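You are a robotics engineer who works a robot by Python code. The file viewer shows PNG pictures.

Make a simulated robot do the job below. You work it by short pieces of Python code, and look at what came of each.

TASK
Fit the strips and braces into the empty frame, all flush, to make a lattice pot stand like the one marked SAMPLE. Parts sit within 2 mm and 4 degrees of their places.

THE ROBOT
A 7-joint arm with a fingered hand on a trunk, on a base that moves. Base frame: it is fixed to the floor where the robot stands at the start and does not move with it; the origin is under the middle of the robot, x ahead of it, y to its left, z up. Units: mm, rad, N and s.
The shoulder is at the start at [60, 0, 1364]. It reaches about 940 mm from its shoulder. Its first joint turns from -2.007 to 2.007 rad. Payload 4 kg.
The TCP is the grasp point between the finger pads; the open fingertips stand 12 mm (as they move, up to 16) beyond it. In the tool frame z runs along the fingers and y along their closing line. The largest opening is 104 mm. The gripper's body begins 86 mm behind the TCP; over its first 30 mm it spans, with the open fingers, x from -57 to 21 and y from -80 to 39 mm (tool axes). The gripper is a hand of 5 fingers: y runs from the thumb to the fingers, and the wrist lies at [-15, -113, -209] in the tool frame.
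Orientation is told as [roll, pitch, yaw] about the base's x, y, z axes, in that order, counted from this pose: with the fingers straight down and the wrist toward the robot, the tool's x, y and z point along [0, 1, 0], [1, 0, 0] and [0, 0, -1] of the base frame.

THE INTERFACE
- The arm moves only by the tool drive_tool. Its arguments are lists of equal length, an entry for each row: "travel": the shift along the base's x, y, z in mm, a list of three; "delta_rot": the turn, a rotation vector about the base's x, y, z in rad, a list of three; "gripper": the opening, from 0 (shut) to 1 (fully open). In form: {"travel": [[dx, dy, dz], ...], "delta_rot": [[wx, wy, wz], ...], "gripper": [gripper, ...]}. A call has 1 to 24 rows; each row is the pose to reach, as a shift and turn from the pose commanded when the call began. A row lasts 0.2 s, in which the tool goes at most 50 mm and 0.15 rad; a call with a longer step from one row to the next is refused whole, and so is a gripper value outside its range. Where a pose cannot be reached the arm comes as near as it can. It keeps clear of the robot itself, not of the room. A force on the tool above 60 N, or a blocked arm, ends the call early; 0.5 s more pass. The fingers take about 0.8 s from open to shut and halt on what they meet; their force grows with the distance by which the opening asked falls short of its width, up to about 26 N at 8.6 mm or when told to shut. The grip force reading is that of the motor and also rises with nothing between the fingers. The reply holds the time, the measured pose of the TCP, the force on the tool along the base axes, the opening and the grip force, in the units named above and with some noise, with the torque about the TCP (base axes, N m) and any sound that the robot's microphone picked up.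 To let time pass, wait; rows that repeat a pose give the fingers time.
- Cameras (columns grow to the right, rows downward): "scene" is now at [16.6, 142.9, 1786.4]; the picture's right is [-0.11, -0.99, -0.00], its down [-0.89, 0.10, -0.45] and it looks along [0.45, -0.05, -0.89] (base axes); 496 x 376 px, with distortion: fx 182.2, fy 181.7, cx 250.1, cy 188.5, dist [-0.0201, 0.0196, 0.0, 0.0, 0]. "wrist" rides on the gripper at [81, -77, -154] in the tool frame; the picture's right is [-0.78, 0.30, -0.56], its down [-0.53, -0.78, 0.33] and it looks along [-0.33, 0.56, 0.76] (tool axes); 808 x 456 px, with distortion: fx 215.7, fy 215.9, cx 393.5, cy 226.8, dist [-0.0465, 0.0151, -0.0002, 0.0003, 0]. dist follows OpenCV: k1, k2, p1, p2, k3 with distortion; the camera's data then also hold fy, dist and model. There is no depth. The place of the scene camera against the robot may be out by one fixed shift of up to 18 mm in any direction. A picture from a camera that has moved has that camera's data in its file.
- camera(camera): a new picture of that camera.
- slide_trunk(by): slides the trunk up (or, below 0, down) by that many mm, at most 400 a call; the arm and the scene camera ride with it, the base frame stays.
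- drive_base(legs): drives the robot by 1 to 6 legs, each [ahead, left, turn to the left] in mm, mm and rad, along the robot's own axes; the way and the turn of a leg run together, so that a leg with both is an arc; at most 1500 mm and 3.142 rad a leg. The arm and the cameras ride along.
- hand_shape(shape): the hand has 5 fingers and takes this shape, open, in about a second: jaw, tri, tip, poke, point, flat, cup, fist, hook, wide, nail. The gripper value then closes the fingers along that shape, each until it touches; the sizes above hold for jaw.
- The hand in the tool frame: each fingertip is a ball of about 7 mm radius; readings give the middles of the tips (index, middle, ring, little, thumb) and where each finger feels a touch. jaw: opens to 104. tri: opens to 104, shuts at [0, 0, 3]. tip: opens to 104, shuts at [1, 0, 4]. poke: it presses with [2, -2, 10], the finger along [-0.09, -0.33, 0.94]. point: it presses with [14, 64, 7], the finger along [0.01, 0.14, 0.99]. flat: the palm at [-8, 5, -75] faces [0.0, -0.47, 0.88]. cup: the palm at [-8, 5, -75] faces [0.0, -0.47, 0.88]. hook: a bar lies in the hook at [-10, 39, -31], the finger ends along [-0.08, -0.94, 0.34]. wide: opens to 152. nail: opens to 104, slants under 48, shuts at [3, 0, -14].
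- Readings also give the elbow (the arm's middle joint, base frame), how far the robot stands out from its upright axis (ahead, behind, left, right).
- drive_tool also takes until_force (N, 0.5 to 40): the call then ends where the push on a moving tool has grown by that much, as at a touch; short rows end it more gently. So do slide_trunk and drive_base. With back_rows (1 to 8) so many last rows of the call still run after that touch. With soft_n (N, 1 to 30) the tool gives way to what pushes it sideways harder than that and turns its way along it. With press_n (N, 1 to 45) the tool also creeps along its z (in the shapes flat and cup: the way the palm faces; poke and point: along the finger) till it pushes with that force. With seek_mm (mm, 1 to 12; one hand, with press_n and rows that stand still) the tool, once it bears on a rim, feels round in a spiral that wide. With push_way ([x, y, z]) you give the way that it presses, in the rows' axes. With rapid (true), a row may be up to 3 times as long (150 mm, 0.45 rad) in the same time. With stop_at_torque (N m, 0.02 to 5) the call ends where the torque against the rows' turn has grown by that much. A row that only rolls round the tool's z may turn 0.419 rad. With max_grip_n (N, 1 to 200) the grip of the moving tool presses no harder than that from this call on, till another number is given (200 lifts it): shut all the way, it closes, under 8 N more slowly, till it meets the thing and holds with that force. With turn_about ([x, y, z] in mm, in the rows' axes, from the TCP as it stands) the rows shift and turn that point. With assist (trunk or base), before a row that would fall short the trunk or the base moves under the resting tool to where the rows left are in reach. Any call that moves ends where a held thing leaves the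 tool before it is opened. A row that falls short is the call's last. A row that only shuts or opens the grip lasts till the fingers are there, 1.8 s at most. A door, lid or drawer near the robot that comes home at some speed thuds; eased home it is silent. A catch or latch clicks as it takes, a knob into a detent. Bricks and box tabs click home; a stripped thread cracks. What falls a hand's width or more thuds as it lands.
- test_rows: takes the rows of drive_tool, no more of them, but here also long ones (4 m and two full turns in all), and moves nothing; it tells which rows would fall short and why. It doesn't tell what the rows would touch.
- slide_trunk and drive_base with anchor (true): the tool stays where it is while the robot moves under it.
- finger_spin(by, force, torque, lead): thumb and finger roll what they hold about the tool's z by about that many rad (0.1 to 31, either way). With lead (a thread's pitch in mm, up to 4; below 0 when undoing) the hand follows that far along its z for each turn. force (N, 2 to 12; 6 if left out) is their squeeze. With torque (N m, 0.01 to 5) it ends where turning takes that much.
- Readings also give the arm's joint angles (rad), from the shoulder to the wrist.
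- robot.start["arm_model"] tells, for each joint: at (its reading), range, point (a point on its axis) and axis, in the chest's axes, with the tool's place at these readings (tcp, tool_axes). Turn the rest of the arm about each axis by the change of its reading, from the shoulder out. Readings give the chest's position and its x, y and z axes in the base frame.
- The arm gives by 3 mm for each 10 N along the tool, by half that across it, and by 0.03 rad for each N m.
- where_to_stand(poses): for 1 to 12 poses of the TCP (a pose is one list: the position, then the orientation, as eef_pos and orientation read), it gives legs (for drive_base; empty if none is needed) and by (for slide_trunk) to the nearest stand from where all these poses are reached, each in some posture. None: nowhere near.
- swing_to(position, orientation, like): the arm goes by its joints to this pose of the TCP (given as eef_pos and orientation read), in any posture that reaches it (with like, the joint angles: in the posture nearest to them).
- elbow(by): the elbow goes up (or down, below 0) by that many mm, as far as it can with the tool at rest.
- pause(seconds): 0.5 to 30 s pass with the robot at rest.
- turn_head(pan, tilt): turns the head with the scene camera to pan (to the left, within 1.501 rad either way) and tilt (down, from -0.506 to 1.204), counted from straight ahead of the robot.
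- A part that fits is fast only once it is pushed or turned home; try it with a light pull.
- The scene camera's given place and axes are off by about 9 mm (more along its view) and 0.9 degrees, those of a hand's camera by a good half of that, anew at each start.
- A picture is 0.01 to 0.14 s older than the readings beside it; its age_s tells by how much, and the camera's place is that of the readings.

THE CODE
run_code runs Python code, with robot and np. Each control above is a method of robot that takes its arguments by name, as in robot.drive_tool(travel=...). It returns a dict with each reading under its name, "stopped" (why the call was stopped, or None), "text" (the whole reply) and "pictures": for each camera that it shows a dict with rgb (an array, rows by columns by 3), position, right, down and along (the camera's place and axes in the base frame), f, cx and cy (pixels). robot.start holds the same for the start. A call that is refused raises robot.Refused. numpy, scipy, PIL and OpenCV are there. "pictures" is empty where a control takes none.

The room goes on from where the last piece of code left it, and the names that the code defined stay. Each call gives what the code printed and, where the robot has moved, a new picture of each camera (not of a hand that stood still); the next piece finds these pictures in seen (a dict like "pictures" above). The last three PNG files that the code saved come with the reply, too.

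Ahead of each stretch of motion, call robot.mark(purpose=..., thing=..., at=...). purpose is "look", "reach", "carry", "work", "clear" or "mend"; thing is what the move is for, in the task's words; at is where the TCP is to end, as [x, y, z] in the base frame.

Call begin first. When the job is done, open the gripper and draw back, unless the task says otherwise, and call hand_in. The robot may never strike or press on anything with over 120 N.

Request:
begin()

```text
The code runs in /workdir/runs/start0.
time_s: 0.0
eef_pos: [243.4, -372.5, 1147.3]
orientation: [0.002, 0.002, -0.001]
wrist_force: [-0.1, -0.2, -0.8]
ft_torque: [-0.03, -0.02, -0.01]
gripper_width: 103.6
grip_force: 0.1
shape: jaw
fingertips: [[6.2, 58.3, 3.0], [-11.7, 58.7, 4.1], [-27.7, 58.6, 0.3], [-43.1, 56.9, -18.7], [0.2, -58.7, 2.3]]
joint angles: [1.552, 0.623, 0.199, 1.95, 0.916, 0.674, -2.157]
elbow: [63.7, -203.3, 1645.4]
trunk travel left (down, up): [-944.0, 46.0]
robot x, y, heading: [1.8, -1.4, -0.005]
stands out: [321.0, 276.0, 276.0, 447.0]
chest position: [1.5, -2.0, 1363.2]
chest axes: [[1.0, 0.0, -0.0002], [0.0, 1.0, 0.0008], [0.0002, -0.0008, 1.0]]
head pan, tilt: [-0.112, 1.105]
at 0 s; pictures: scene, wrist
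```

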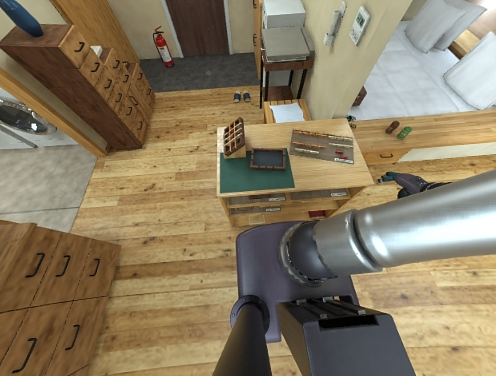

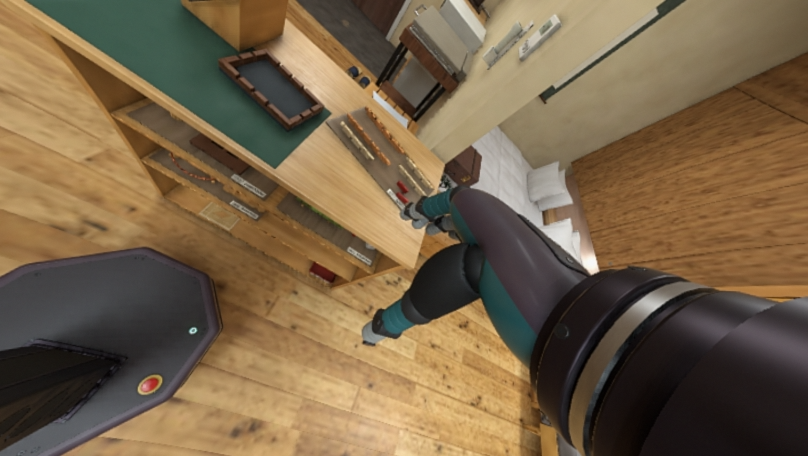

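```python
import numpy as np, cv2
from PIL import Image
s=robot.start
print({k:v for k,v in s.items() if k!='pictures'})
for k,p in s['pictures'].items():
    print(k,{a:b for a,b in p.items() if a!='rgb'})
def crop(p,x0,y0,x1,y1,sc,name):
    im=Image.fromarray(np.asarray(p['rgb']).astype(np.uint8)).crop((x0,y0,x1,y1))
    im=im.resize((int((x1-x0)*sc),int((y1-y0)*sc)),Image.BICUBIC); im.save(name)
crop(s['pictures']['scene'],205,105,385,225,6,'a.png')
crop(s['pictures']['wrist'],170,0,470,240,4,'b.png')
```

```text
{'stopped': None, 'text': 'time_s: 0.0\neef_pos: [243.4, -372.5, 1147.3]\norientation: [0.002, 0.002, -0.001]\nwrist_force: [-0.1, -0.2, -0.8]\nft_torque: [-0.03, -0.02, -0.01]\ngripper_width: 103.6\ngrip_force: 0.1\nshape: jaw\nfingertips: [[6.2, 58.3, 3.0], [-11.7, 58.7, 4.1], [-27.7, 58.6, 0.3], [-43.1, 56.9, -18.7], [0.2, -58.7, 2.3]]\njoint angles: [1.552, 0.623, 0.199, 1.95, 0.916, 0.674, -2.157]\nelbow: [63.7, -203.3, 1645.4]\ntrunk travel left (down, up): [-944.0, 46.0]\nrobot x, y, heading: [1.8, -1.4, -0.005]\nstands out: [321.0, 276.0, 276.0, 447.0]\nchest position: [1.5, -2.0, 1363.2]\nchest axes: [[1.0, 0.0, -0.0002], [0.0, 1.0, 0.0008], [0.0002, -0.0008, 1.0]]\nhead pan, tilt: [-0.112, 1.105]', 'time_s': 0.0, 'eef_pos': [243.4, -372.5, 1147.3], 'orientation': [0.002, 0.002, -0.001], 'wrist_force': [-0.1, -0.2, -0.8], 'ft_torque': [-0.03, -0.02, -0.01], 'gripper_width': 103.6, 'grip_force': 0.1, 'shape': 'jaw', 'fingertips': [[6.2, 58.3, 3.0], [-11.7, 58.7, 4.1], [-27.7, 58.6, 0.3], [-43.1, 56.9, -18.7], [0.2, -58.7, 2.3]], 'joint angles': [1.552, 0.623, 0.199, 1.95, 0.916, 0.674, -2.157], 'elbow': [63.7, -203.3, 1645.4], 'trunk travel left (down, up)': [-944.0, 46.0], 'robot x, y, heading': [1.8, -1.4, -0.005], 'stands out': [321.0, 276.0, 276.0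, 447.0], 'chest position': [1.5, -2.0, 1363.2], 'chest axes': [[1.0, 0.0, -0.0002], [0.0, 1.0, 0.0008], [0.0002, -0.0008, 1.0]], 'head pan, tilt': [-0.112, 1.105], 'arm_model': {'at': [1.55177, 0.62326, 0.19827, 1.94953, 0.9163, 0.6744, -2.15793], 'range': [[-1.95477, 1.95477], [-0.31416, 2.70526], [-2.56563, 2.56563], [0.03491, 2.6529], [-2.86234, 2.86234], [-2.00713, 2.00713], [-3.00197, 3.00197]], 'point': [[59.7, 1.0, -99.9], [59.7, 1.1, 0.1], [60.8, -60.1, 85.4], [63.5, -202.9, 284.5], [85.1, -261.2, 191.4], [131.1, -385.2, -6.5], [173.2, -385.3, -62.4]], 'axis': [[0.0002, -0.0008, -1.0], [0.9998, 0.0191, 0.0002], [0.0109, -0.5829, 0.8125], [0.9771, 0.1787, 0.1151], [0.1932, -0.521, -0.8314], [0.6652, -0.5534, 0.5013], [0.6013, -0.0011, -0.799]], 'slides': [False, False, False, False, False, False, False], 'tcp': [244.5, -370.5, -215.8], 'tool_axes': [[0.0001, 1.0, -0.0013], [1.0, -0.0001, -0.0006], [-0.0006, -0.0013, -1.0]]}}
scene {'position': array([  16.6,  142.9, 1786.4]), 'right': array([-1.115e-01, -9.938e-01, -8.000e-04]), 'down': array([-0.8879,  0.0999, -0.449 ]), 'along': array([ 0.4463, -0.0493, -0.8935]), 'f': 182.2, 'cx': 250.1, 'cy': 188.5, 'fy': 181.7, 'dist': array([-0.0201,  0.0196,  0.    ,  0.    ,  0.    ]), 'model': 'radial', 'age_s': 0.041}
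wrist {'position': array([ 168.6, -291.2, 1301.2]), 'right': array([ 0.2972, -0.7766,  0.5555]), 'down': array([-0.7776, -0.5344, -0.3311]), 'along': array([ 0.554 , -0.3336, -0.7628]), 'f': 215.7, 'cx': 393.5, 'cy': 226.8, 'fy': 215.9, 'dist': array([-0.0465,  0.0151, -0.0002,  0.0003,  0.    ]), 'model': 'radial', 'age_s': 0.043}
at 0 s; pictures: a.png, b.png
```

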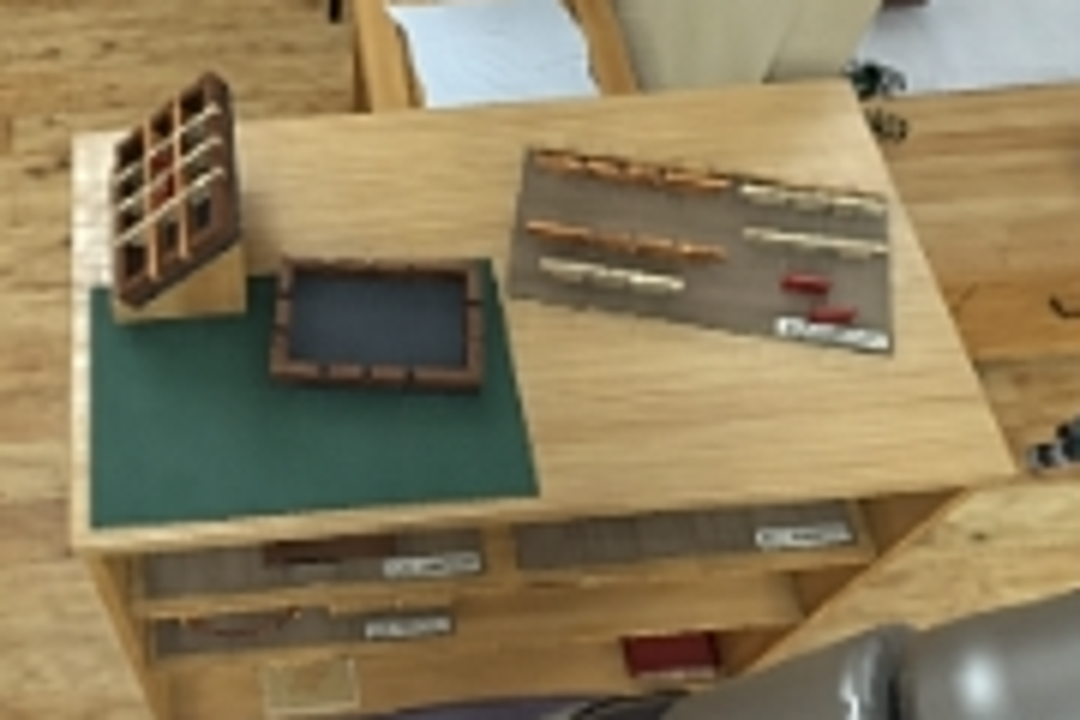

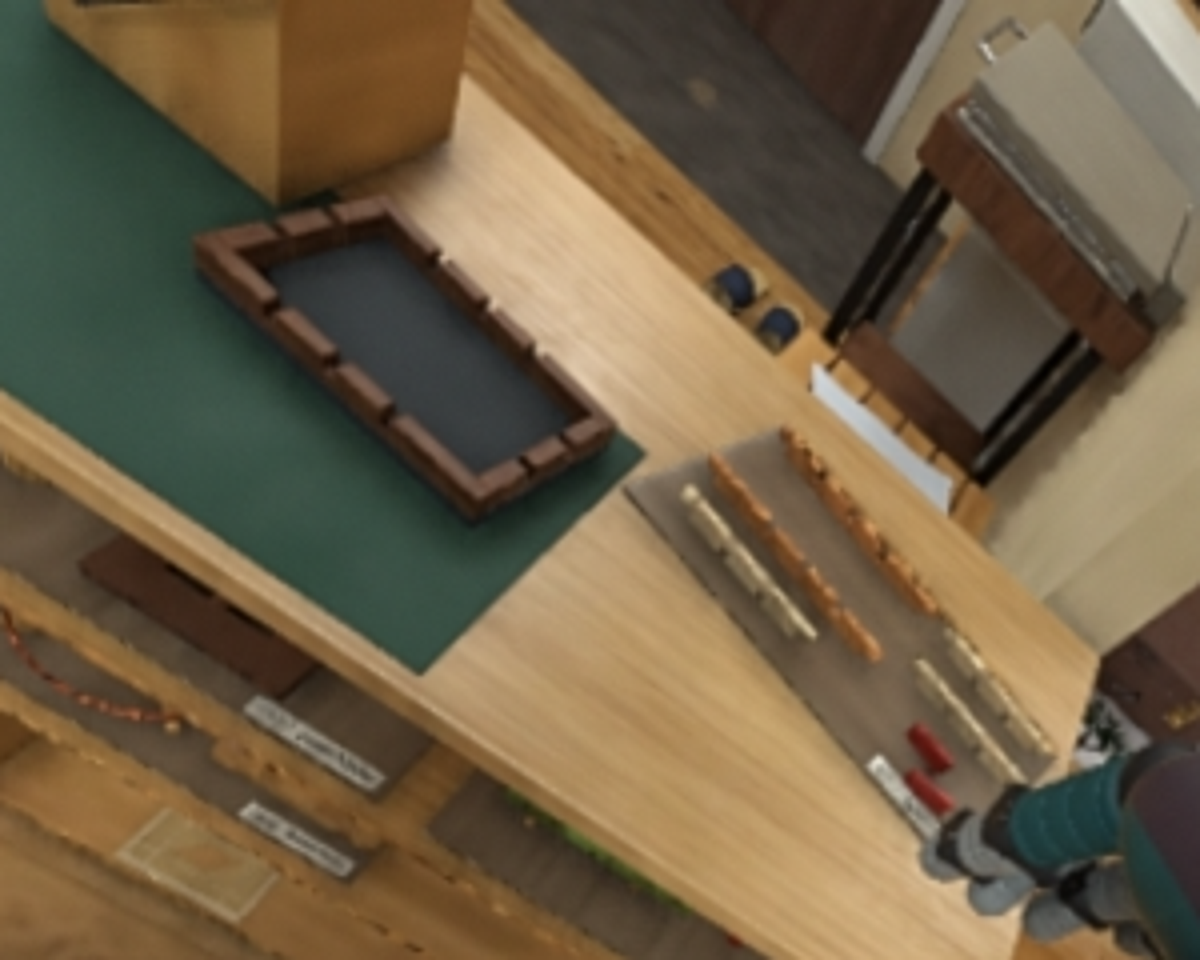

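```python
from scipy.spatial.transform import Rotation as Rot
from scipy.optimize import least_squares
np.set_printoptions(precision=2,suppress=True,linewidth=150)
def KD(p): return np.array([[p['f'],0,p['cx']],[0,p.get('fy',p['f']),p['cy']],[0,0,1.]]),np.array(p['dist'],float)
def camR(p):
    M=np.array([p['right'],p['down'],p['along']],float).T
    U,_,Vt=np.linalg.svd(M); return U@Vt
def ray(p,uv):
    K,D=KD(p)
    n=cv2.undistortPointsIter(np.array([[uv]],float),K,D,None,None,(3,50,1e-9))[0,0]
    d=camR(p)@np.array([n[0],n[1],1]); return np.array(p['position'],float),d/np.linalg.norm(d)
def proj(p,X):
    K,D=KD(p); X=np.atleast_2d(np.array(X,float))
    Xc=(X-p['position'])@camR(p)
    return cv2.projectPoints(Xc,np.zeros(3),np.zeros(3),K,D)[0][:,0]
def onz(p,uv,z):
    o,d=ray(p,uv); return o+d*(z-o[2])/d[2]
def tri(obs):
    A=np.zeros((3,3));b=np.zeros(3)
    for p,uv in obs:
        o,d=ray(p,uv);M=np.eye(3)-np.outer(d,d);A+=M;b+=M@o
    X=np.linalg.solve(A,b)
    return X,[float(np.linalg.norm(np.cross(X-ray(p,uv)[0],ray(p,uv)[1]))) for p,uv in obs]
S0=s['pictures']['scene'];W0=s['pictures']['wrist']
def A(x,y):return (205+x/6-.5,105+y/6-.5)
def B(x,y):return (170+x/4-.5,y/4-.5)
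for n,a,b in [('mat nr',(539,495),(421,675)),('mat fr',(492,258),(646,453)),('tray nl',(508,296),(625,488)),('tray fl',(529,147),(785,425)),('frame nl',(272,374),(195,240)),('frame nr',(482,381),(478,502)),('frame fr',(480,259),(616,424)),('frame fl',(284,257),(386,196)),('table fr',(848,80),(1100,656)),('red1',(806,284),(930,747)),('red2',(832,314),(930,792))]:
    print(n,tri([(S0,A(*a)),(W0,B(*b))]))
```

```text
mat nr (array([ 470.86, -170.62,  821.8 ]), [7.410591744639186, 7.41059174463903])
mat fr (array([ 762.59, -178.04,  817.  ]), [16.124556879685986, 16.1245568796861])
tray nl (array([ 707.55, -184.78,  822.57]), [13.661759899671733, 13.66175989967172])
tray fl (array([ 911.7 , -247.22,  821.37]), [21.51948123337854, 21.519481233378343])
frame nl (array([635.86,  77.74, 828.24]), [9.447215206633855, 9.447215206633626])
frame nr (array([ 592.35, -131.94,  841.44]), [11.759141752779287, 11.759141752779101])
frame fr (array([ 741.99, -155.97,  840.39]), [17.929768058321915, 17.92976805832221])
frame fl (array([779.07,  50.64, 833.52]), [13.18930576820438, 13.189305768204036])
table fr (array([ 981.18, -649.43,  817.59]), [27.117686711017765, 27.117686711017633])
red1 (array([ 658.76, -479.76,  857.16]), [19.966374807816806, 19.966374807816532])
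red2 (array([ 614.89, -490.87,  862.33]), [19.53937746289474, 19.539377462894773])
at 0 s; pictures: none, as the robot has not moved
```

```python
for n,a in [('table nl',(72,548)),('table nr',(1017,473)),('table fr',(848,80)),('table fl',(73,133)),('mat nl',(92,528)),('mat nr',(539,495)),('tray nl',(508,296)),('tray fl',(529,147)),('tray nr',(893,353)),('tray fr',(888,195)),('wedge nl',(114,322)),('wedge nr',(246,313)),('L1a',(529,228)),('L1b',(725,256)),('L2a',(530,155)),('L2b',(730,183)),('S1a',(541,263)),('S1b',(685,286)),('S2a',(745,232)),('S2b',(886,249)),('S3a',(742,188)),('S3b',(885,205))]:
    print(n,onz(S0,A(*a),820))
for n,b in [('mat nr',(421,675)),('mat fr',(646,453)),('tray nl',(625,488)),('tray fl',(785,425)),('table fr',(1100,656)),('table near',(0,392)),('table near',(750,955)),('wedge nr',(277,205)),('wedge fr',(452,140))]:
    print('w',n,onz(W0,B(*b),820))
R0=np.array([[0,1,0],[1,0,0],[0,0,-1.]]).T
def Rof(o): return Rot.from_euler('xyz',o).as_matrix()@R0
im=np.array(W0['rgb']).copy()
sc=3
big=cv2.resize(im[150:400,330:560],None,fx=4,fy=4,interpolation=cv2.INTER_CUBIC)
for t in s['fingertips']:
    X=np.array(s['eef_pos'])+Rof(s['orientation'])@np.array(t)
    u=proj(W0,X)[0]; d=np.linalg.norm(X-W0['position'])
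    cv2.circle(big,(int((u[0]-330+.5)*4),int((u[1]-150+.5)*4)),int(7/d*215.7*4),(255,0,0),1)
Image.fromarray(big).save('a.png')
crop(S0,215,110,255,165,18,'b.png')
```

```text
table nl [473.56 289.32 820.  ]
table nr [ 450.32 -659.23  820.  ]
table fr [1004.63 -681.92  820.  ]
table fl [1021.61  272.68  820.  ]
mat nl [492.98 269.2  820.  ]
mat nr [ 479.76 -173.82  820.  ]
tray nl [ 724.79 -194.22  820.  ]
tray fl [ 938.3  -264.96  820.  ]
tray nr [ 605.17 -588.02  820.  ]
tray fr [ 819.23 -663.27  820.  ]
wedge nl [738.07 236.42 820.  ]
wedge nr [733.91  93.39 820.  ]
L1a [ 816.54 -237.99  820.  ]
L1b [ 752.76 -448.08  820.  ]
L2a [ 925.65 -263.36  820.  ]
L2b [ 857.21 -486.1   820.  ]
S1a [ 765.68 -240.39  820.  ]
S1b [ 716.75 -391.52  820.  ]
S2a [ 783.91 -481.05  820.  ]
S2b [ 742.52 -631.96  820.  ]
S3a [ 848.22 -497.72  820.  ]
S3b [ 805.02 -654.31  820.  ]
w mat nr [ 463.45 -169.59  820.  ]
w mat fr [ 736.53 -174.44  820.  ]
w tray nl [ 691.95 -180.6   820.  ]
w tray fl [ 880.53 -237.91  820.  ]
w table fr [ 939.7  -616.82  820.  ]
w table near [466.92  56.6  820.  ]
w table near [ 422.99 -417.95  820.  ]
w wedge nr [700.01  82.12 820.  ]
w wedge fr [878.58  74.22 820.  ]
at 0 s; pictures: a.png, b.png
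```

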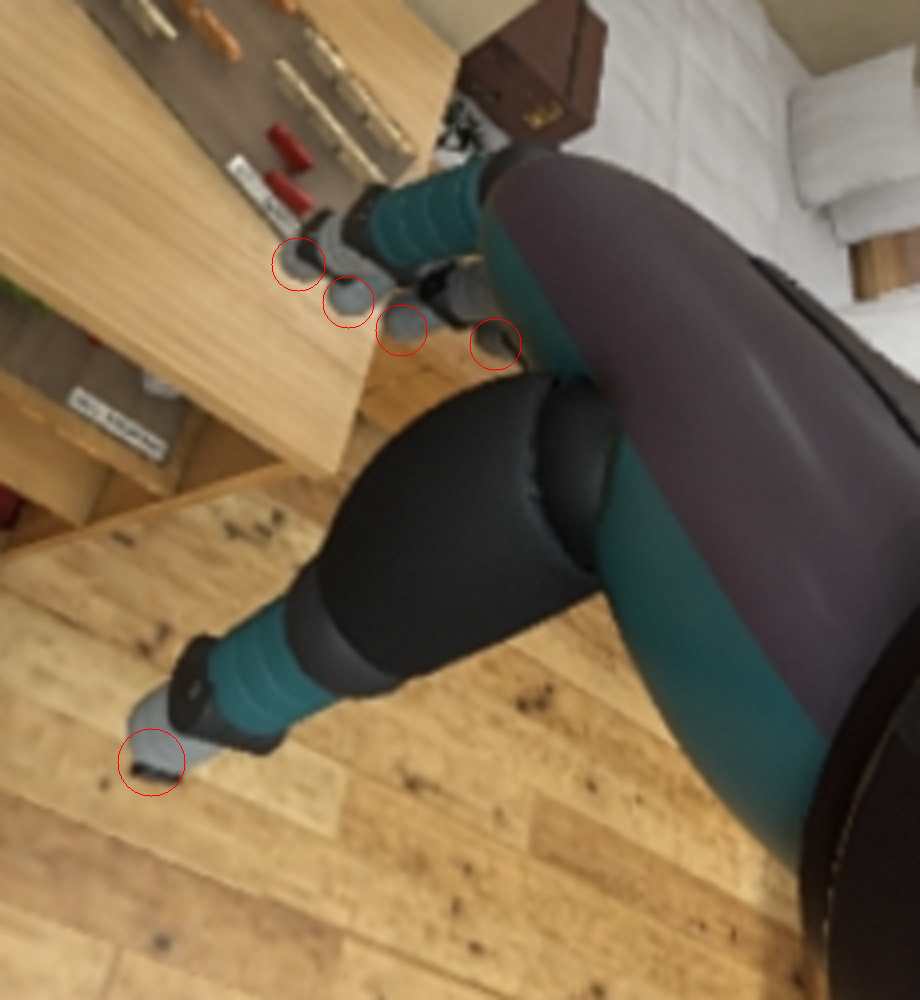

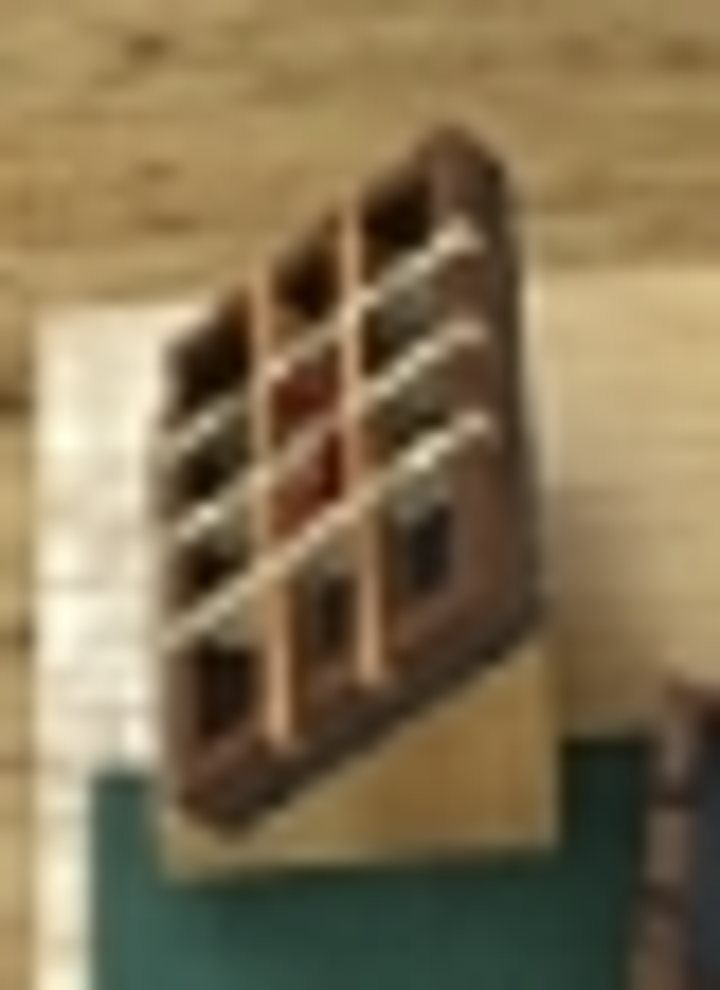

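```python
ST={'last':s}
LOG=[]   # (tag, reading, wrist picture)
def pose(r=None):
    r=r or ST['last']; return np.array(r['eef_pos'],float),Rof(r['orientation'])
p0,Rt0=pose(s)
camT=Rt0.T@(W0['position']-p0); camRt=Rt0.T@camR(W0)
print(camT,camRt.T)
def simcam(p,R):
    c=dict(W0); M=R@camRt
    c['position']=np.array(p)+R@camT; c['right'],c['down'],c['along']=M.T
    return c
def Ry(yaw,roll=0,pitch=0): return Rof([roll,pitch,yaw])
sample=np.array([[700,240,845],[905,240,845],[905,110,985],[700,110,985]])
frame=np.array([[625,75,840],[590,-132,840],[725,-155,840],[760,50,840]])
tray=np.array([[700,-185,820],[900,-245,820],[790,-640,820],[590,-570,820]])
def preview(p,R,name):
    c=simcam(p,R); im=np.array(W0['rgb']).copy()//2
    for poly,col in((sample,(255,255,0)),(frame,(255,0,0)),(tray,(0,255,255))):
        cv2.polylines(im,[proj(c,poly).astype(np.int32)],True,col,1)
    print(name,'cam',c['position'],'wrist',np.array(p)+R@np.array([-15,-113,-209]))
    return im
ims=[preview([600,-120,1000],Ry(0),'1'),preview([700,190,1060],Ry(-0.5,0,-0.35),'2'),preview([740,200,1080],Ry(-0.3,0,-0.5),'3'),preview([700,150,1060],Ry(-0.7,0,0),'4')]
Image.fromarray(np.vstack([np.hstack(ims[:2]),np.hstack(ims[2:])])).save('a.png')
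print(tri([(S0,A(246,313)),(W0,B(277,205))]))
for a in [(232,212),(213,72),(116,150),(118,290)]:
    o,d=ray(S0,A(*a)); print([o+d*(x-o[0])/d[0] for x in (720,920)])
```

```text
[  81.53  -75.19 -153.59] [[-0.78  0.3  -0.56]
 [-0.54 -0.78  0.33]
 [-0.33  0.56  0.76]]
1 cam [ 524.81  -38.47 1153.59] wrist [ 487. -135. 1209.]
2 cam [ 630.89  320.66 1178.49] wrist [ 536.76  262.09 1217.58]
3 cam [ 630.71  319.15 1178.74] wrist [ 545.1   244.59 1209.24]
4 cam [ 695.02  260.8  1213.59] wrist [ 603.91  211.32 1269.  ]
(array([733.6 ,  96.42, 803.2 ]), [10.864737624677742, 10.864737624677886])
[array([720.  , 103.82, 996.83]), array([920.  ,  92.71, 772.33])]
[array([ 720.  ,  113.38, 1161.82]), array([920.  , 104.98, 984.23])]
[array([ 720.  ,  200.69, 1086.83]), array([920.  , 217.13, 887.91])]
[array([720.  , 223.15, 896.84]), array([920.  , 245.97, 643.91])]
at 0 s; pictures: a.png
```

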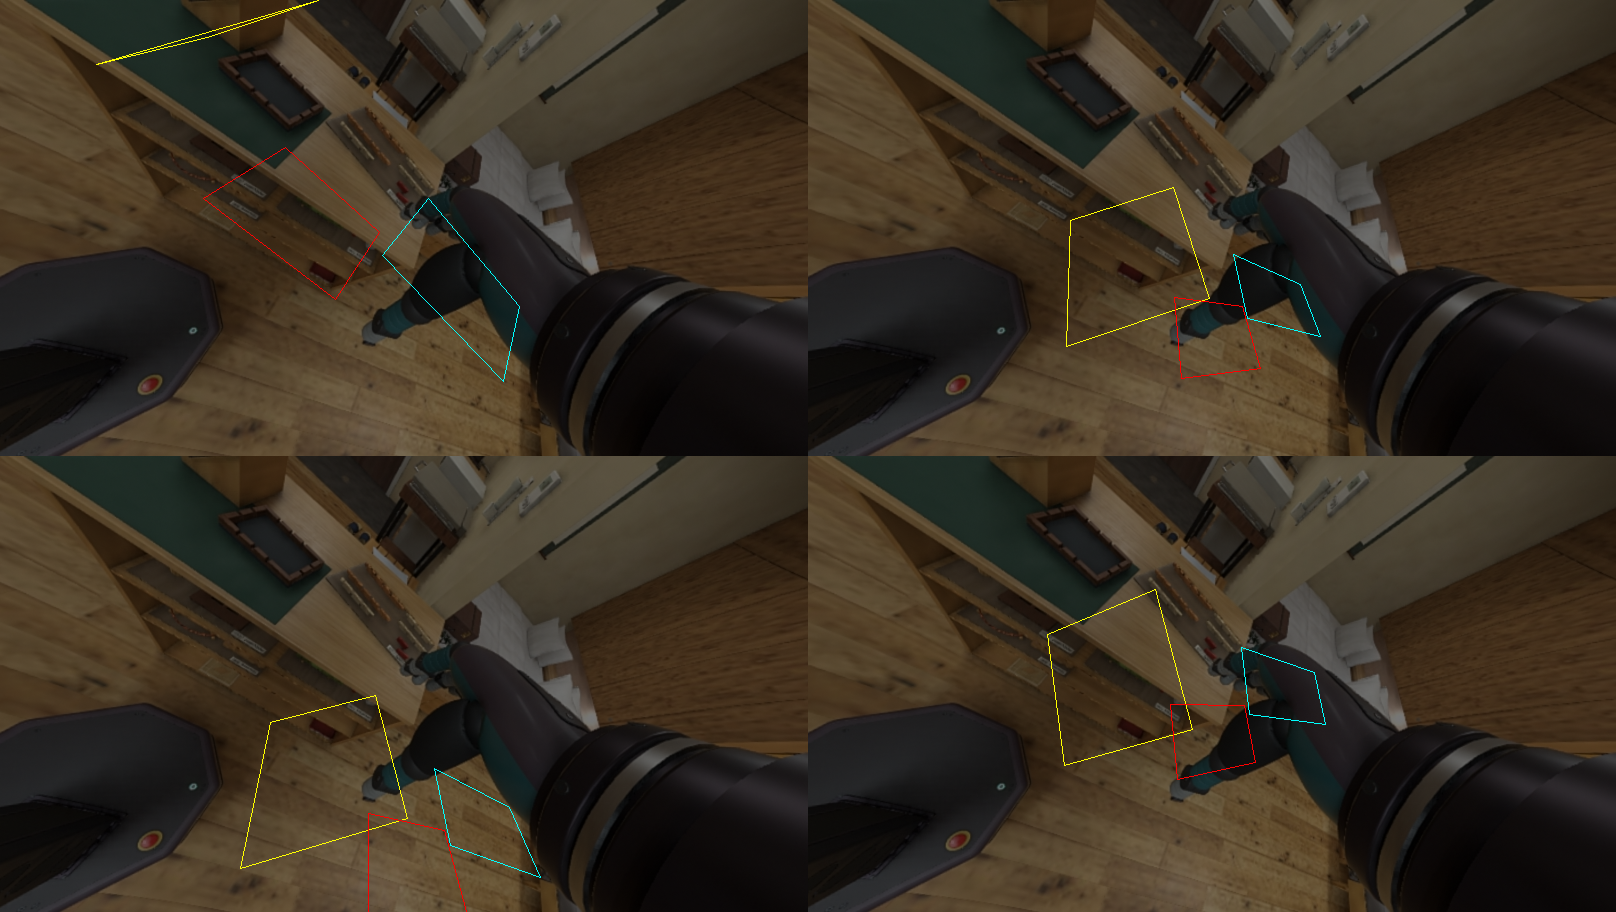

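```python
from scipy.spatial.transform import Slerp
from scipy.ndimage import gaussian_filter1d
ST.update(cp=p0.copy(),cR=Ry(0),g=1.0)
def rows_for(wps,v=42,w=0.13,rnd=12,ease=True):
    # wps: list of (pos,R,grip); path from the commanded pose, rounded corners
    P=[ST['cp']]+[np.array(a[0],float) for a in wps]; Rs=[ST['cR']]+[a[1] for a in wps]; G=[ST['g']]+[a[2] for a in wps]
    vs=[(a[3] if len(a)>3 else v) for a in wps]
    T=[0]
    for i in range(len(wps)):
        ang=Rot.from_matrix(Rs[i+1]@Rs[i].T).magnitude()
        T.append(T[-1]+max(np.linalg.norm(P[i+1]-P[i])/vs[i],ang/w,abs(G[i+1]-G[i])/0.25,0.05))
    T=np.array(T); sl=Slerp(T,Rot.from_matrix(np.array(Rs)))
    pad=0.8 if ease else 0
    n=int(np.ceil(T[-1]+2*pad)); tt=np.linspace(-pad,T[-1]+pad,n+1)[1:]
    tr=[];dr=[];gr=[]
    for k,t in enumerate(tt):
        ts=np.clip(t+np.linspace(-pad,pad,9),0,T[-1])
        if k==n-1: ts=np.full(9,T[-1])
        p=np.array([np.interp(ts,T,np.array(P)[:,j]).mean() for j in range(3)])
        R=sl(ts).mean().as_matrix()
        tr.append((p-ST['cp']).tolist()); dr.append(Rot.from_matrix(R@ST['cR'].T).as_rotvec().tolist()); gr.append(float(np.clip(np.interp(ts,T,G).mean(),0,1)))
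    return dict(travel=tr,delta_rot=dr,gripper=gr)
def brief(r):
    print('t',r['time_s'],'stop',r['stopped'],'pos',r['eef_pos'],'ori',r['orientation'],'F',r['wrist_force'],'T',r['ft_torque'],'w',r['gripper_width'],'gf',r['grip_force'])
def note(r,tag=''):
    ST['last']=r
    if r.get('pictures') and 'wrist' in r['pictures']: LOG.append((tag,r,r['pictures']['wrist']))
    brief(r); return r
def go(wps,tag='',v=42,w=0.13,ease=True,hold=0,**kw):
    rows=rows_for(wps,v,w,ease=ease)
    for _ in range(hold):
        for k in rows: rows[k].append(rows[k][-1])
    assert len(rows['travel'])<=24,len(rows['travel'])
    r=robot.drive_tool(**rows,**kw)
    if r['stopped']: ST['cp'],ST['cR']=pose(r)
    else: ST['cp']=np.array(wps[-1][0],float); ST['cR']=wps[-1][1]
    ST['g']=wps[-1][2]
    return note(r,tag)
def test(wps,**k):
    r=robot.test_rows(**rows_for(wps,**k)); print(r['text']); return r
LOG.append(('start',s,W0))
wp=[([700,150,1065],Ry(-0.7),1.0)]
t=test(wp)
```

```text
every row is in reach
fingertips at the last pose, as now bent (base frame): [[750.0, 118.0, 1062.0], [739.0, 105.0, 1061.0], [728.0, 92.0, 1065.0], [717.0, 81.0, 1084.0], [656.0, 189.0, 1063.0]]
at 0 s; pictures: scene, wrist
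```

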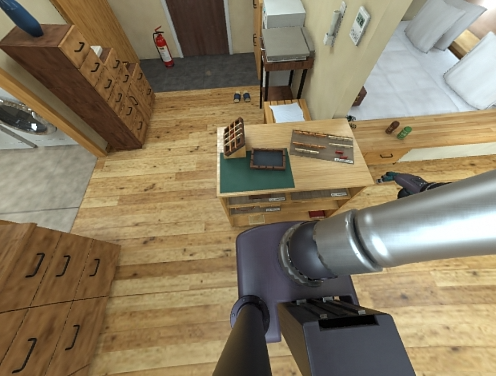

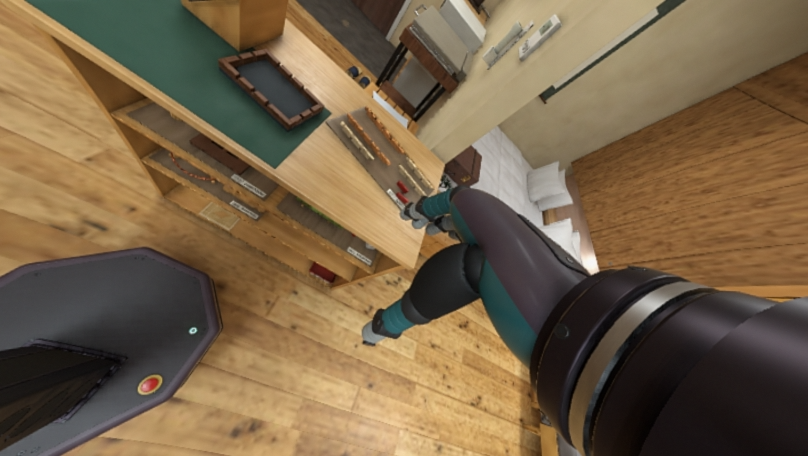

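```python
robot.mark(purpose="look",thing="the SAMPLE pot stand",at=[700,150,1065])
r=go(wp,'sample')
print(r['text'])
W=r['pictures'].get('wrist') or robot.camera(camera='wrist')['pictures']['wrist']
crop(W,210,140,450,340,5,'a.png')
```

```text
t 5.5 stop None pos [702.5, 151.5, 1067.5] ori [-0.002, 0.003, -0.7] F [-0.2, 0.4, 0.2] T [0.01, -0.03, 0.03] w 103.5 gf 0.1
time_s: 5.5
eef_pos: [702.5, 151.5, 1067.5]
orientation: [-0.002, 0.003, -0.7]
wrist_force: [-0.2, 0.4, 0.2]
ft_torque: [0.01, -0.03, 0.03]
gripper_width: 103.5
grip_force: 0.1
shape: jaw
fingertips: [[6.2, 58.3, 3.0], [-11.7, 58.7, 4.1], [-27.7, 58.6, 0.3], [-43.1, 56.9, -18.7], [0.2, -58.7, 2.3]]
joint angles: [-0.459, 1.152, -0.168, 1.14, 2.438, -0.675, -1.508]
elbow: [347.2, 142.4, 1506.4]
joints allow a turn about the tool's z of: [0.873, -1.222]
trunk travel left (down, up): [-944.0, 46.0]
robot x, y, heading: [1.8, -1.4, -0.005]
stands out: [762.0, 276.0, 276.0, 276.0]
chest position: [2.8, 2.4, 1363.5]
chest axes: [[1.0, 0.0, -0.002], [0.0, 1.0, -0.0015], [0.002, 0.0015, 1.0]]
head pan, tilt: [-0.112, 1.105]
at 6 s; pictures: scene, wrist, a.png
```

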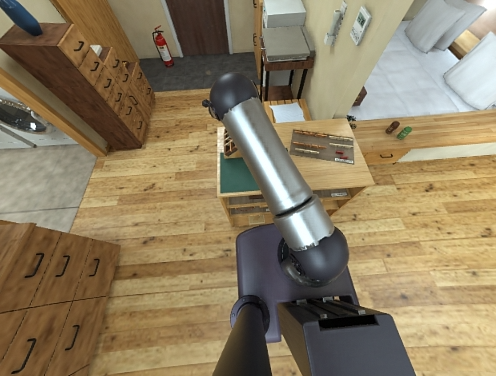

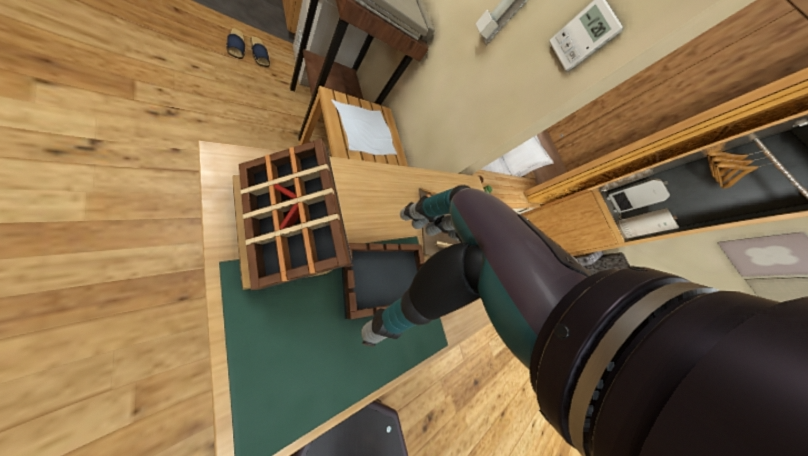

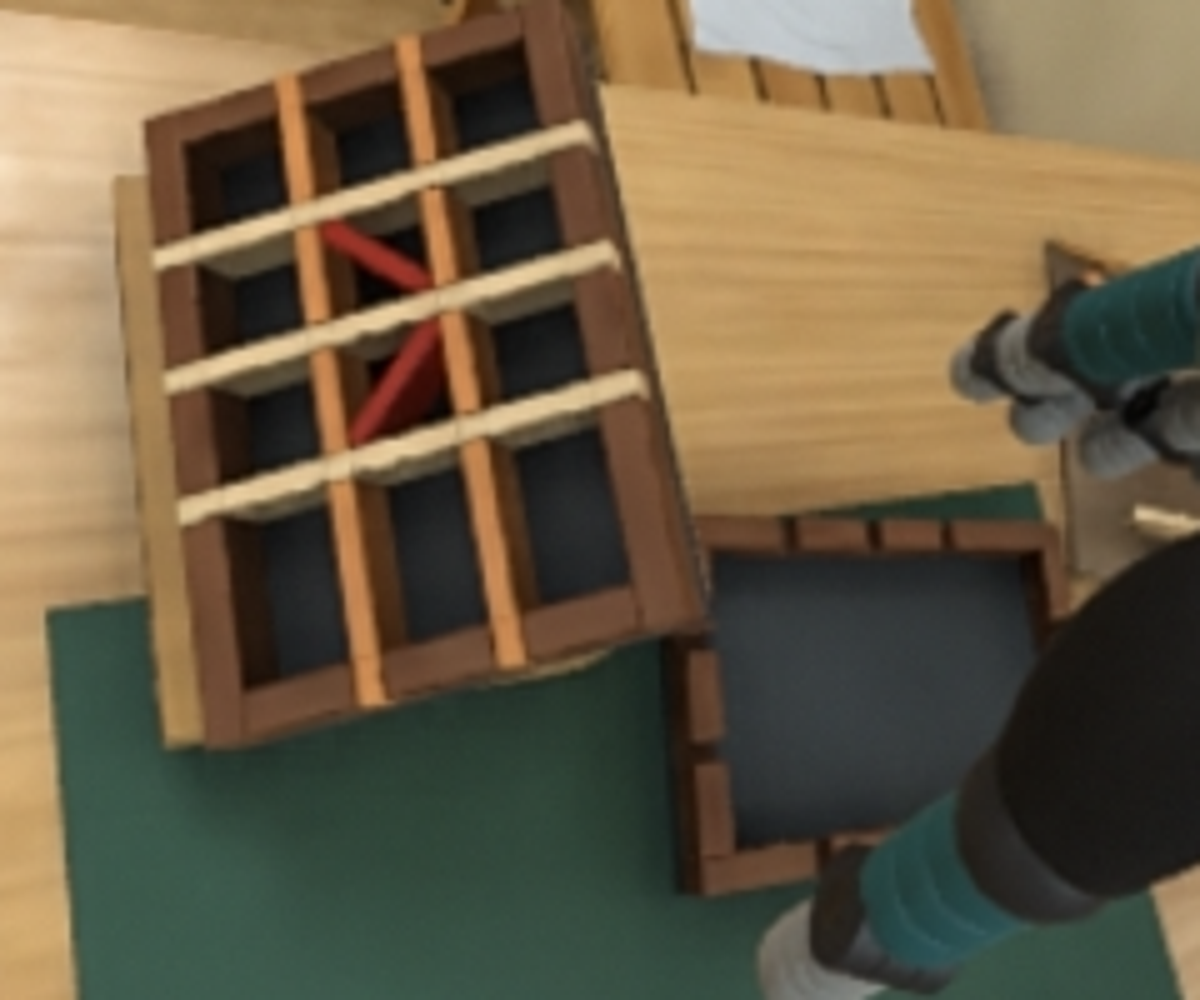

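```python
def snap(tag='',n=4):
    rs=[robot.camera(camera='wrist') for _ in range(n)]
    ps=[x['pictures']['wrist'] for x in rs]
    c=dict(ps[-1]); c['rgb']=np.mean([np.asarray(p['rgb'],float) for p in ps],0)
    for k in ('position','right','down','along'): c[k]=np.mean([p[k] for p in ps],0)
    c['all']=ps; c['rs']=rs
    V[tag]=c; return c
V={'start':W0}
c=snap('sample')
for x in c['rs']: print(x.get('time_s'),x.get('eef_pos'),x.get('orientation'),x['pictures']['wrist']['position'],x['pictures']['wrist']['along'].tolist())
print(c['rs'][0]['text'])
def C(x,y): return (210+x/5-.5,140+y/5-.5)
def undist(p,uv):
    K,D=KD(p); return cv2.undistortPointsIter(np.array(uv,float)[:,None],K,D,None,None,(3,50,1e-9))[:,0]
crop(c,225,130,365,300,7,'a.png')
```

```text
None None None [ 696.   263.8 1221.6] [0.2072, -0.6131, -0.7623]
None None None [ 696.   263.8 1221.6] [0.2072, -0.6131, -0.7623]
None None None [ 696.   263.8 1221.6] [0.2072, -0.6131, -0.7623]
None None None [ 696.   263.8 1221.6] [0.2072, -0.6131, -0.7623]
taken
at 6 s; pictures: a.png
```

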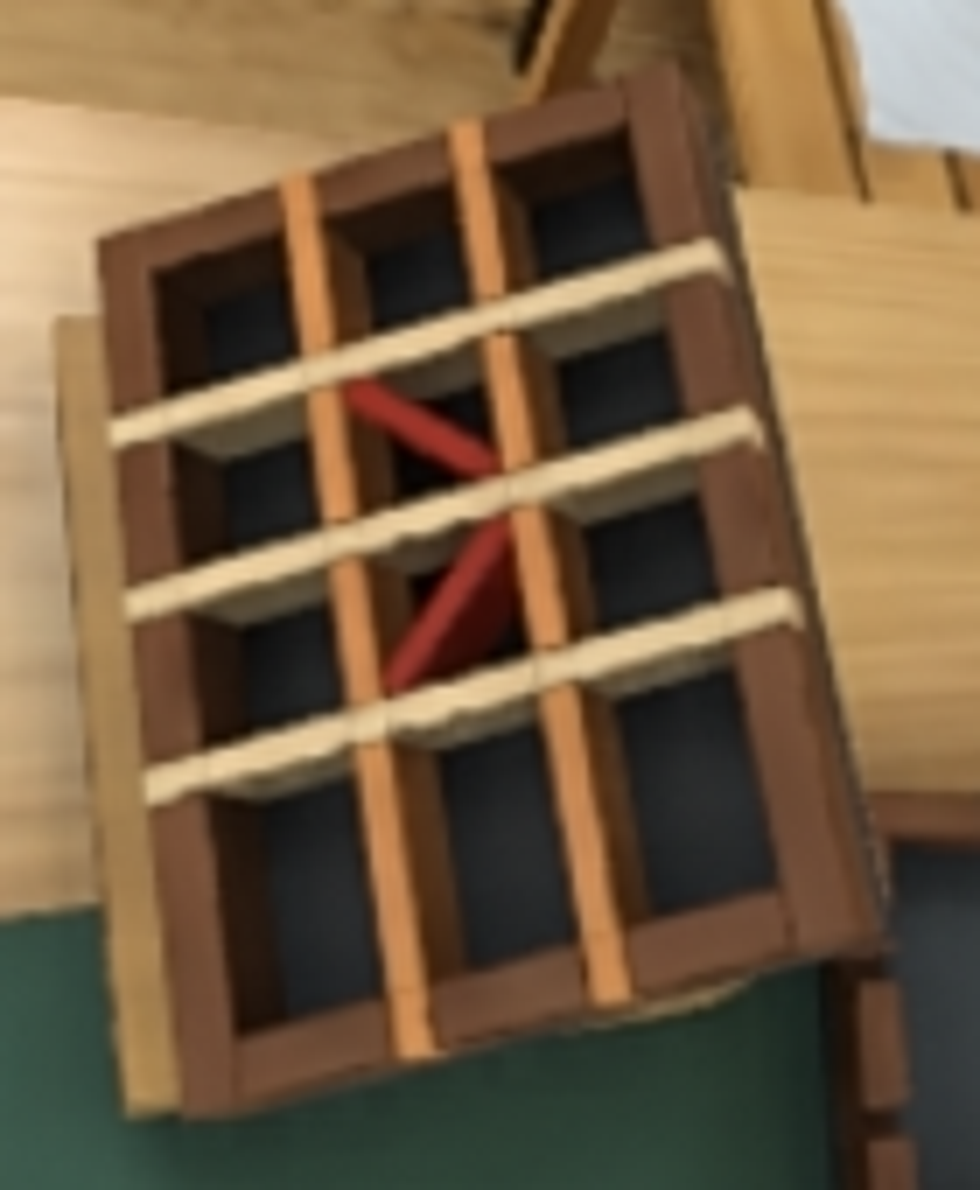

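```python
def D7(x,y): return (225+x/7-.5,130+y/7-.5)
cs=np.array([D7(98,241),D7(674,61),D7(879,946),D7(183,1121)])
def res(x):
    R=Rot.from_rotvec(x[:3]).as_matrix(); a=x[6]
    P=np.array([[0,0,0],[a,0,0],[a,210,0],[0,210,0]])@R.T+x[3:6]
    return (proj(c,P)-cs).ravel()
Ri=np.array([[0,-.7,.7],[-1,0,0],[0,-.7,-.7]]).T
f=least_squares(res,np.r_[Rot.from_matrix(Ri).as_rotvec(),900,240,860,150]); print(f.x,f.fun)
Rs=Rot.from_rotvec(f.x[:3]).as_matrix(); print(Rs.T)
def ortho(p,O,ex,ey,xr,yr,sc=5):
    xs=np.arange(xr[0],xr[1],1/sc); ys=np.arange(yr[0],yr[1],1/sc)
    X,Y=np.meshgrid(xs,ys); P=np.array(O)+X[...,None]*np.array(ex)+Y[...,None]*np.array(ey)
    Xc=(P-p['position'])@camR(p); x=Xc[...,0]/Xc[...,2]; y=Xc[...,1]/Xc[...,2]
    k1,k2,p1,p2,k3=p['dist']; r2=x*x+y*y; d=1+k1*r2+k2*r2*r2+k3*r2**3
    u=p['f']*(x*d+2*p1*x*y+p2*(r2+2*x*x))+p['cx']; v=p['fy']*(y*d+p1*(r2+2*y*y)+2*p2*x*y)+p['cy']
    return np.clip(cv2.remap(np.asarray(p['rgb'],np.float32),u.astype(np.float32),v.astype(np.float32),cv2.INTER_CUBIC),0,255).astype(np.uint8)
def ticks(im,xr,yr,sc,step=10,grid=False):
    im=im.copy()
    for x in range(int(np.ceil(xr[0]/step))*step,int(xr[1]),step):
        u=int(round((x-xr[0])*sc)); cv2.line(im,(u,0),(u,im.shape[0] if grid else 8),(0,255,255),1)
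        if x%(2*step)==0: cv2.putText(im,str(x),(u-10,22),0,0.4,(0,255,255),1)
    for y in range(int(np.ceil(yr[0]/step))*step,int(yr[1]),step):
        u=int(round((y-yr[0])*sc)); cv2.line(im,(0,u),(im.shape[1] if grid else 8,u),(0,255,255),1)
        if y%(2*step)==0: cv2.putText(im,str(y),(10,u+4),0,0.4,(0,255,255),1)
    return im
im=ortho(c,f.x[3:6],Rs[:,0],Rs[:,1],(-20,180),(-10,220),5)
Image.fromarray(ticks(im,(-20,180),(-10,220),5)).save('a.png')
for uv in [(278,455),(447,345),(360,405),(199,141),(219,262),(233,455)]: print(uv,onz(c,uv,815))
```

```text
[  1.8   -1.83   0.64 938.3  242.33 843.22 148.  ] [-0.48 -0.16  1.17 -0.03 -1.22 -0.79  0.64  0.98]
[[-0.01 -0.77  0.64]
 [-1.    0.02  0.01]
 [-0.02 -0.64 -0.77]]
(278, 455) [505.08 242.18 815.  ]
(447, 345) [ 502.16 -119.97  815.  ]
(360, 405) [499.43 116.29 815.  ]
(199, 141) [996.04 292.42 815.  ]
(219, 262) [783.45 281.01 815.  ]
(233, 455) [535.41 288.17 815.  ]
at 6 s; pictures: a.png
```

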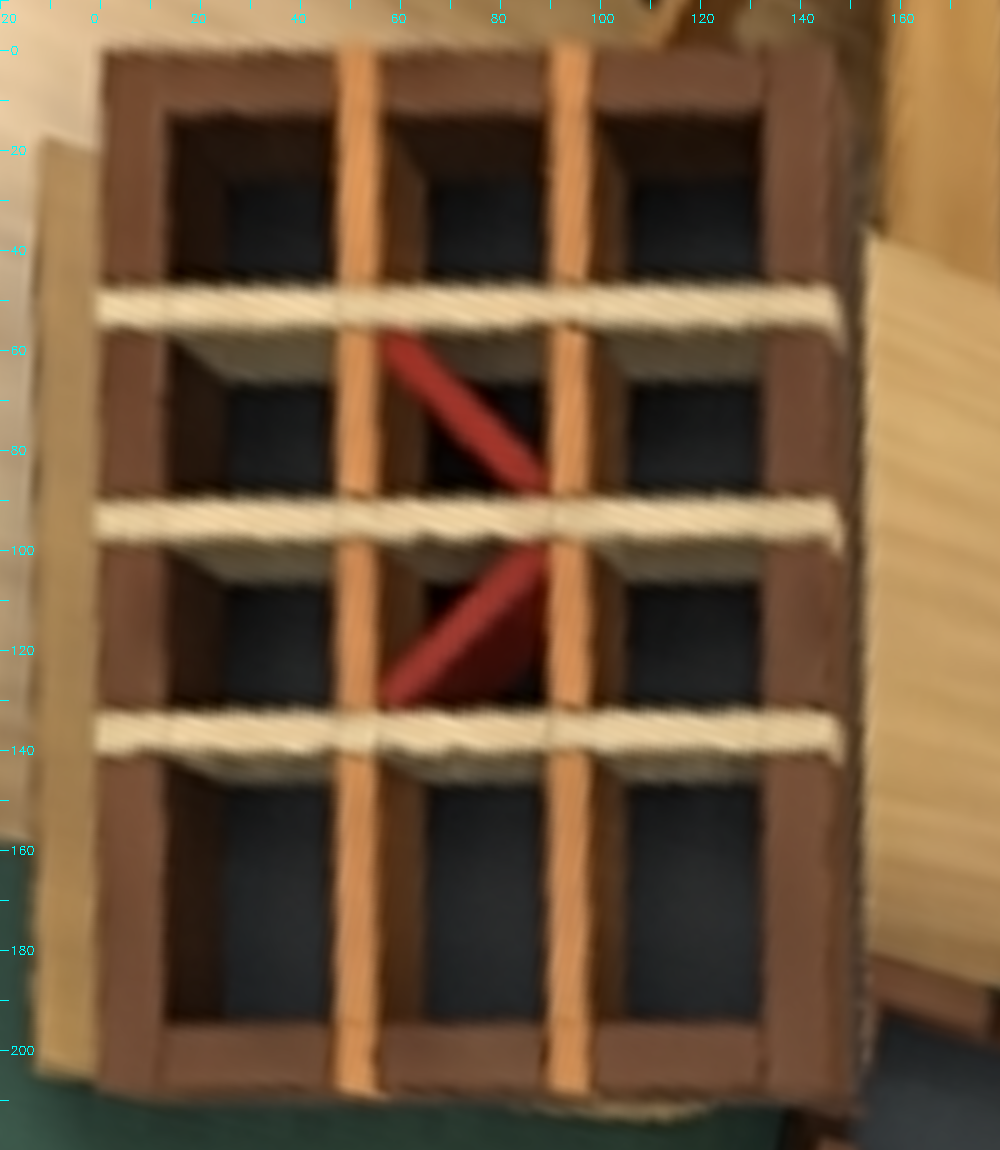

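```python
crop(c,330,225,470,365,7,'a.png')
crop(W0,210,35,340,175,7,'b.png')
for n,a,b in [('mat nr',(447,345.5),B(421,675)),('mat fr',C(1034,483),B(646,453)),('frame nl',C(702,895),B(195,240)),('tray fl',C(1047,240),B(785,425))]:
    print(n,tri([(c,a),(W0,b)]))
```

```text
mat nr (array([ 485.78, -157.07,  778.53]), [3.518894124777869, 3.518894124777953])
mat fr (array([ 782.09, -164.12,  779.7 ]), [1.5086524728490631, 1.5086524728489845])
frame nl (array([640.67,  93.66, 807.91]), [2.635735167301379, 2.63573516730125])
tray fl (array([ 934.77, -233.81,  783.25]), [0.08612543616543882, 0.08612543616552114])
at 6 s; pictures: a.png, b.png
```

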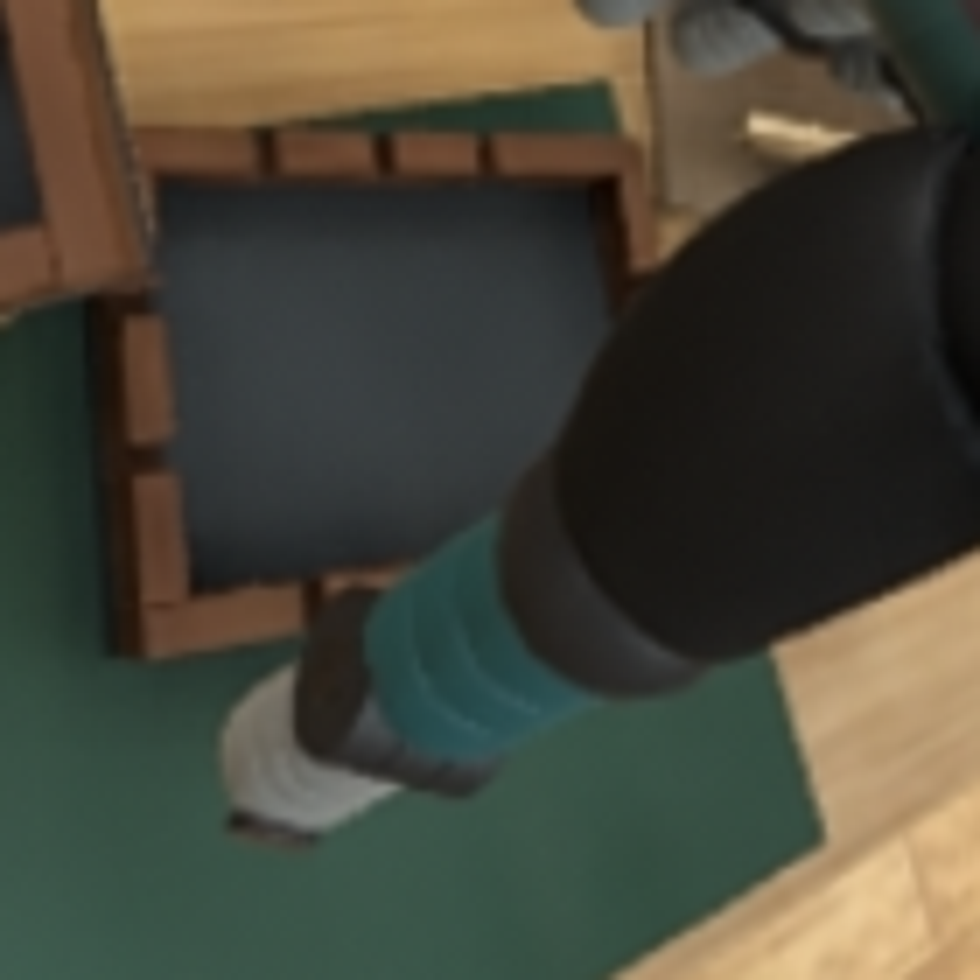

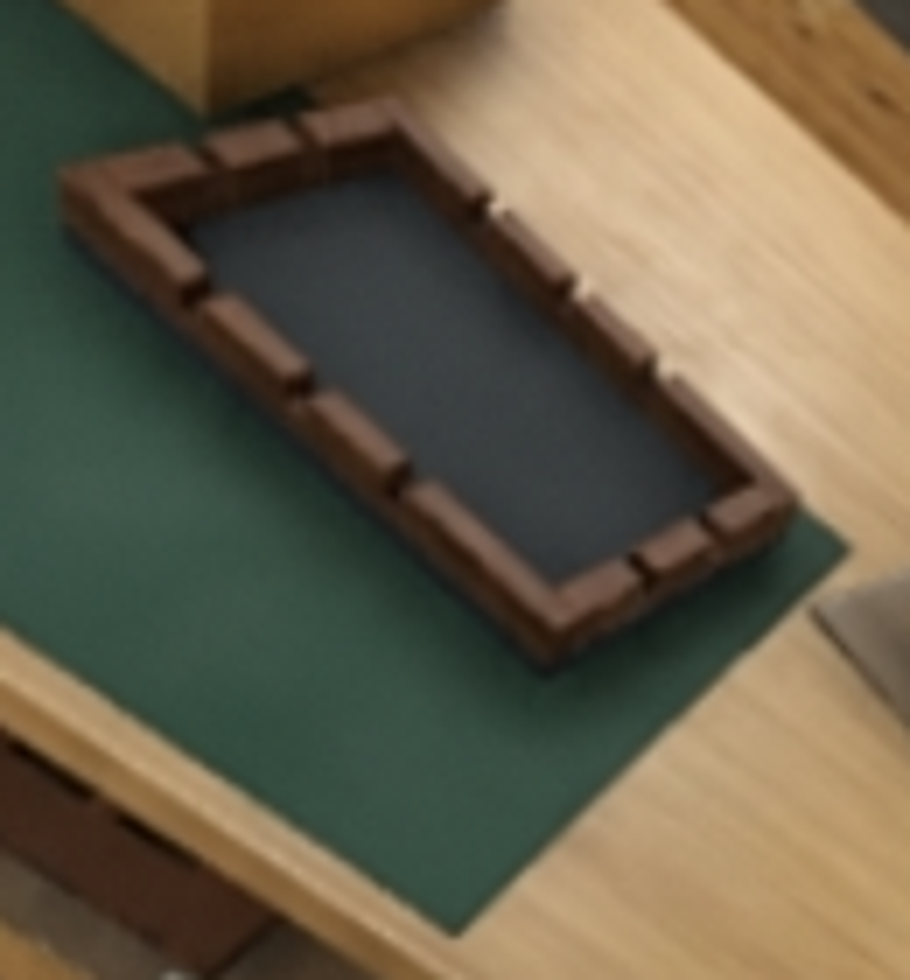

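```python
xr=(-720,340); yr=(-1060,-400)
im=ortho(W0,[0,0,782],[0,-1,0],[-1,0,0],(-340,720),yr,1.3)
Image.fromarray(ticks(im,(-340,720),yr,1.3,50)).save('a.png')
im=ortho(c,[0,0,780],[0,-1,0],[-1,0,0],(-340,720),yr,1.3)
Image.fromarray(ticks(im,(-340,720),yr,1.3,50)).save('b.png')
for n,b in [('L1a',(712,458)),('L1b',(876,655)),('L2a',(787,432)),('L2b',(935,608)),('S1a',(688,492)),('S1b',(812,632)),('S2a',(920,664)),('S2b',(1015,780)),('S3a',(950,632)),('S3b',(1048,748)),('r1',(930,747)),('r2',(930,792))]: print(n,onz(W0,B(*b),798))
```

```text
L1a [ 809.75 -207.71  798.  ]
L1b [ 745.28 -408.17  798.  ]
L2a [ 906.88 -240.54  798.  ]
L2b [ 848.92 -438.13  798.  ]
S1a [ 757.45 -210.92  798.  ]
S1b [ 718.16 -351.53  798.  ]
S2a [ 772.72 -447.62  798.  ]
S2b [ 731.26 -576.47  798.  ]
S3a [ 835.76 -461.38  798.  ]
S3b [ 796.55 -600.75  798.  ]
r1 [ 696.61 -486.75  798.  ]
r2 [ 654.05 -502.07  798.  ]
at 6 s; pictures: a.png, b.png
```

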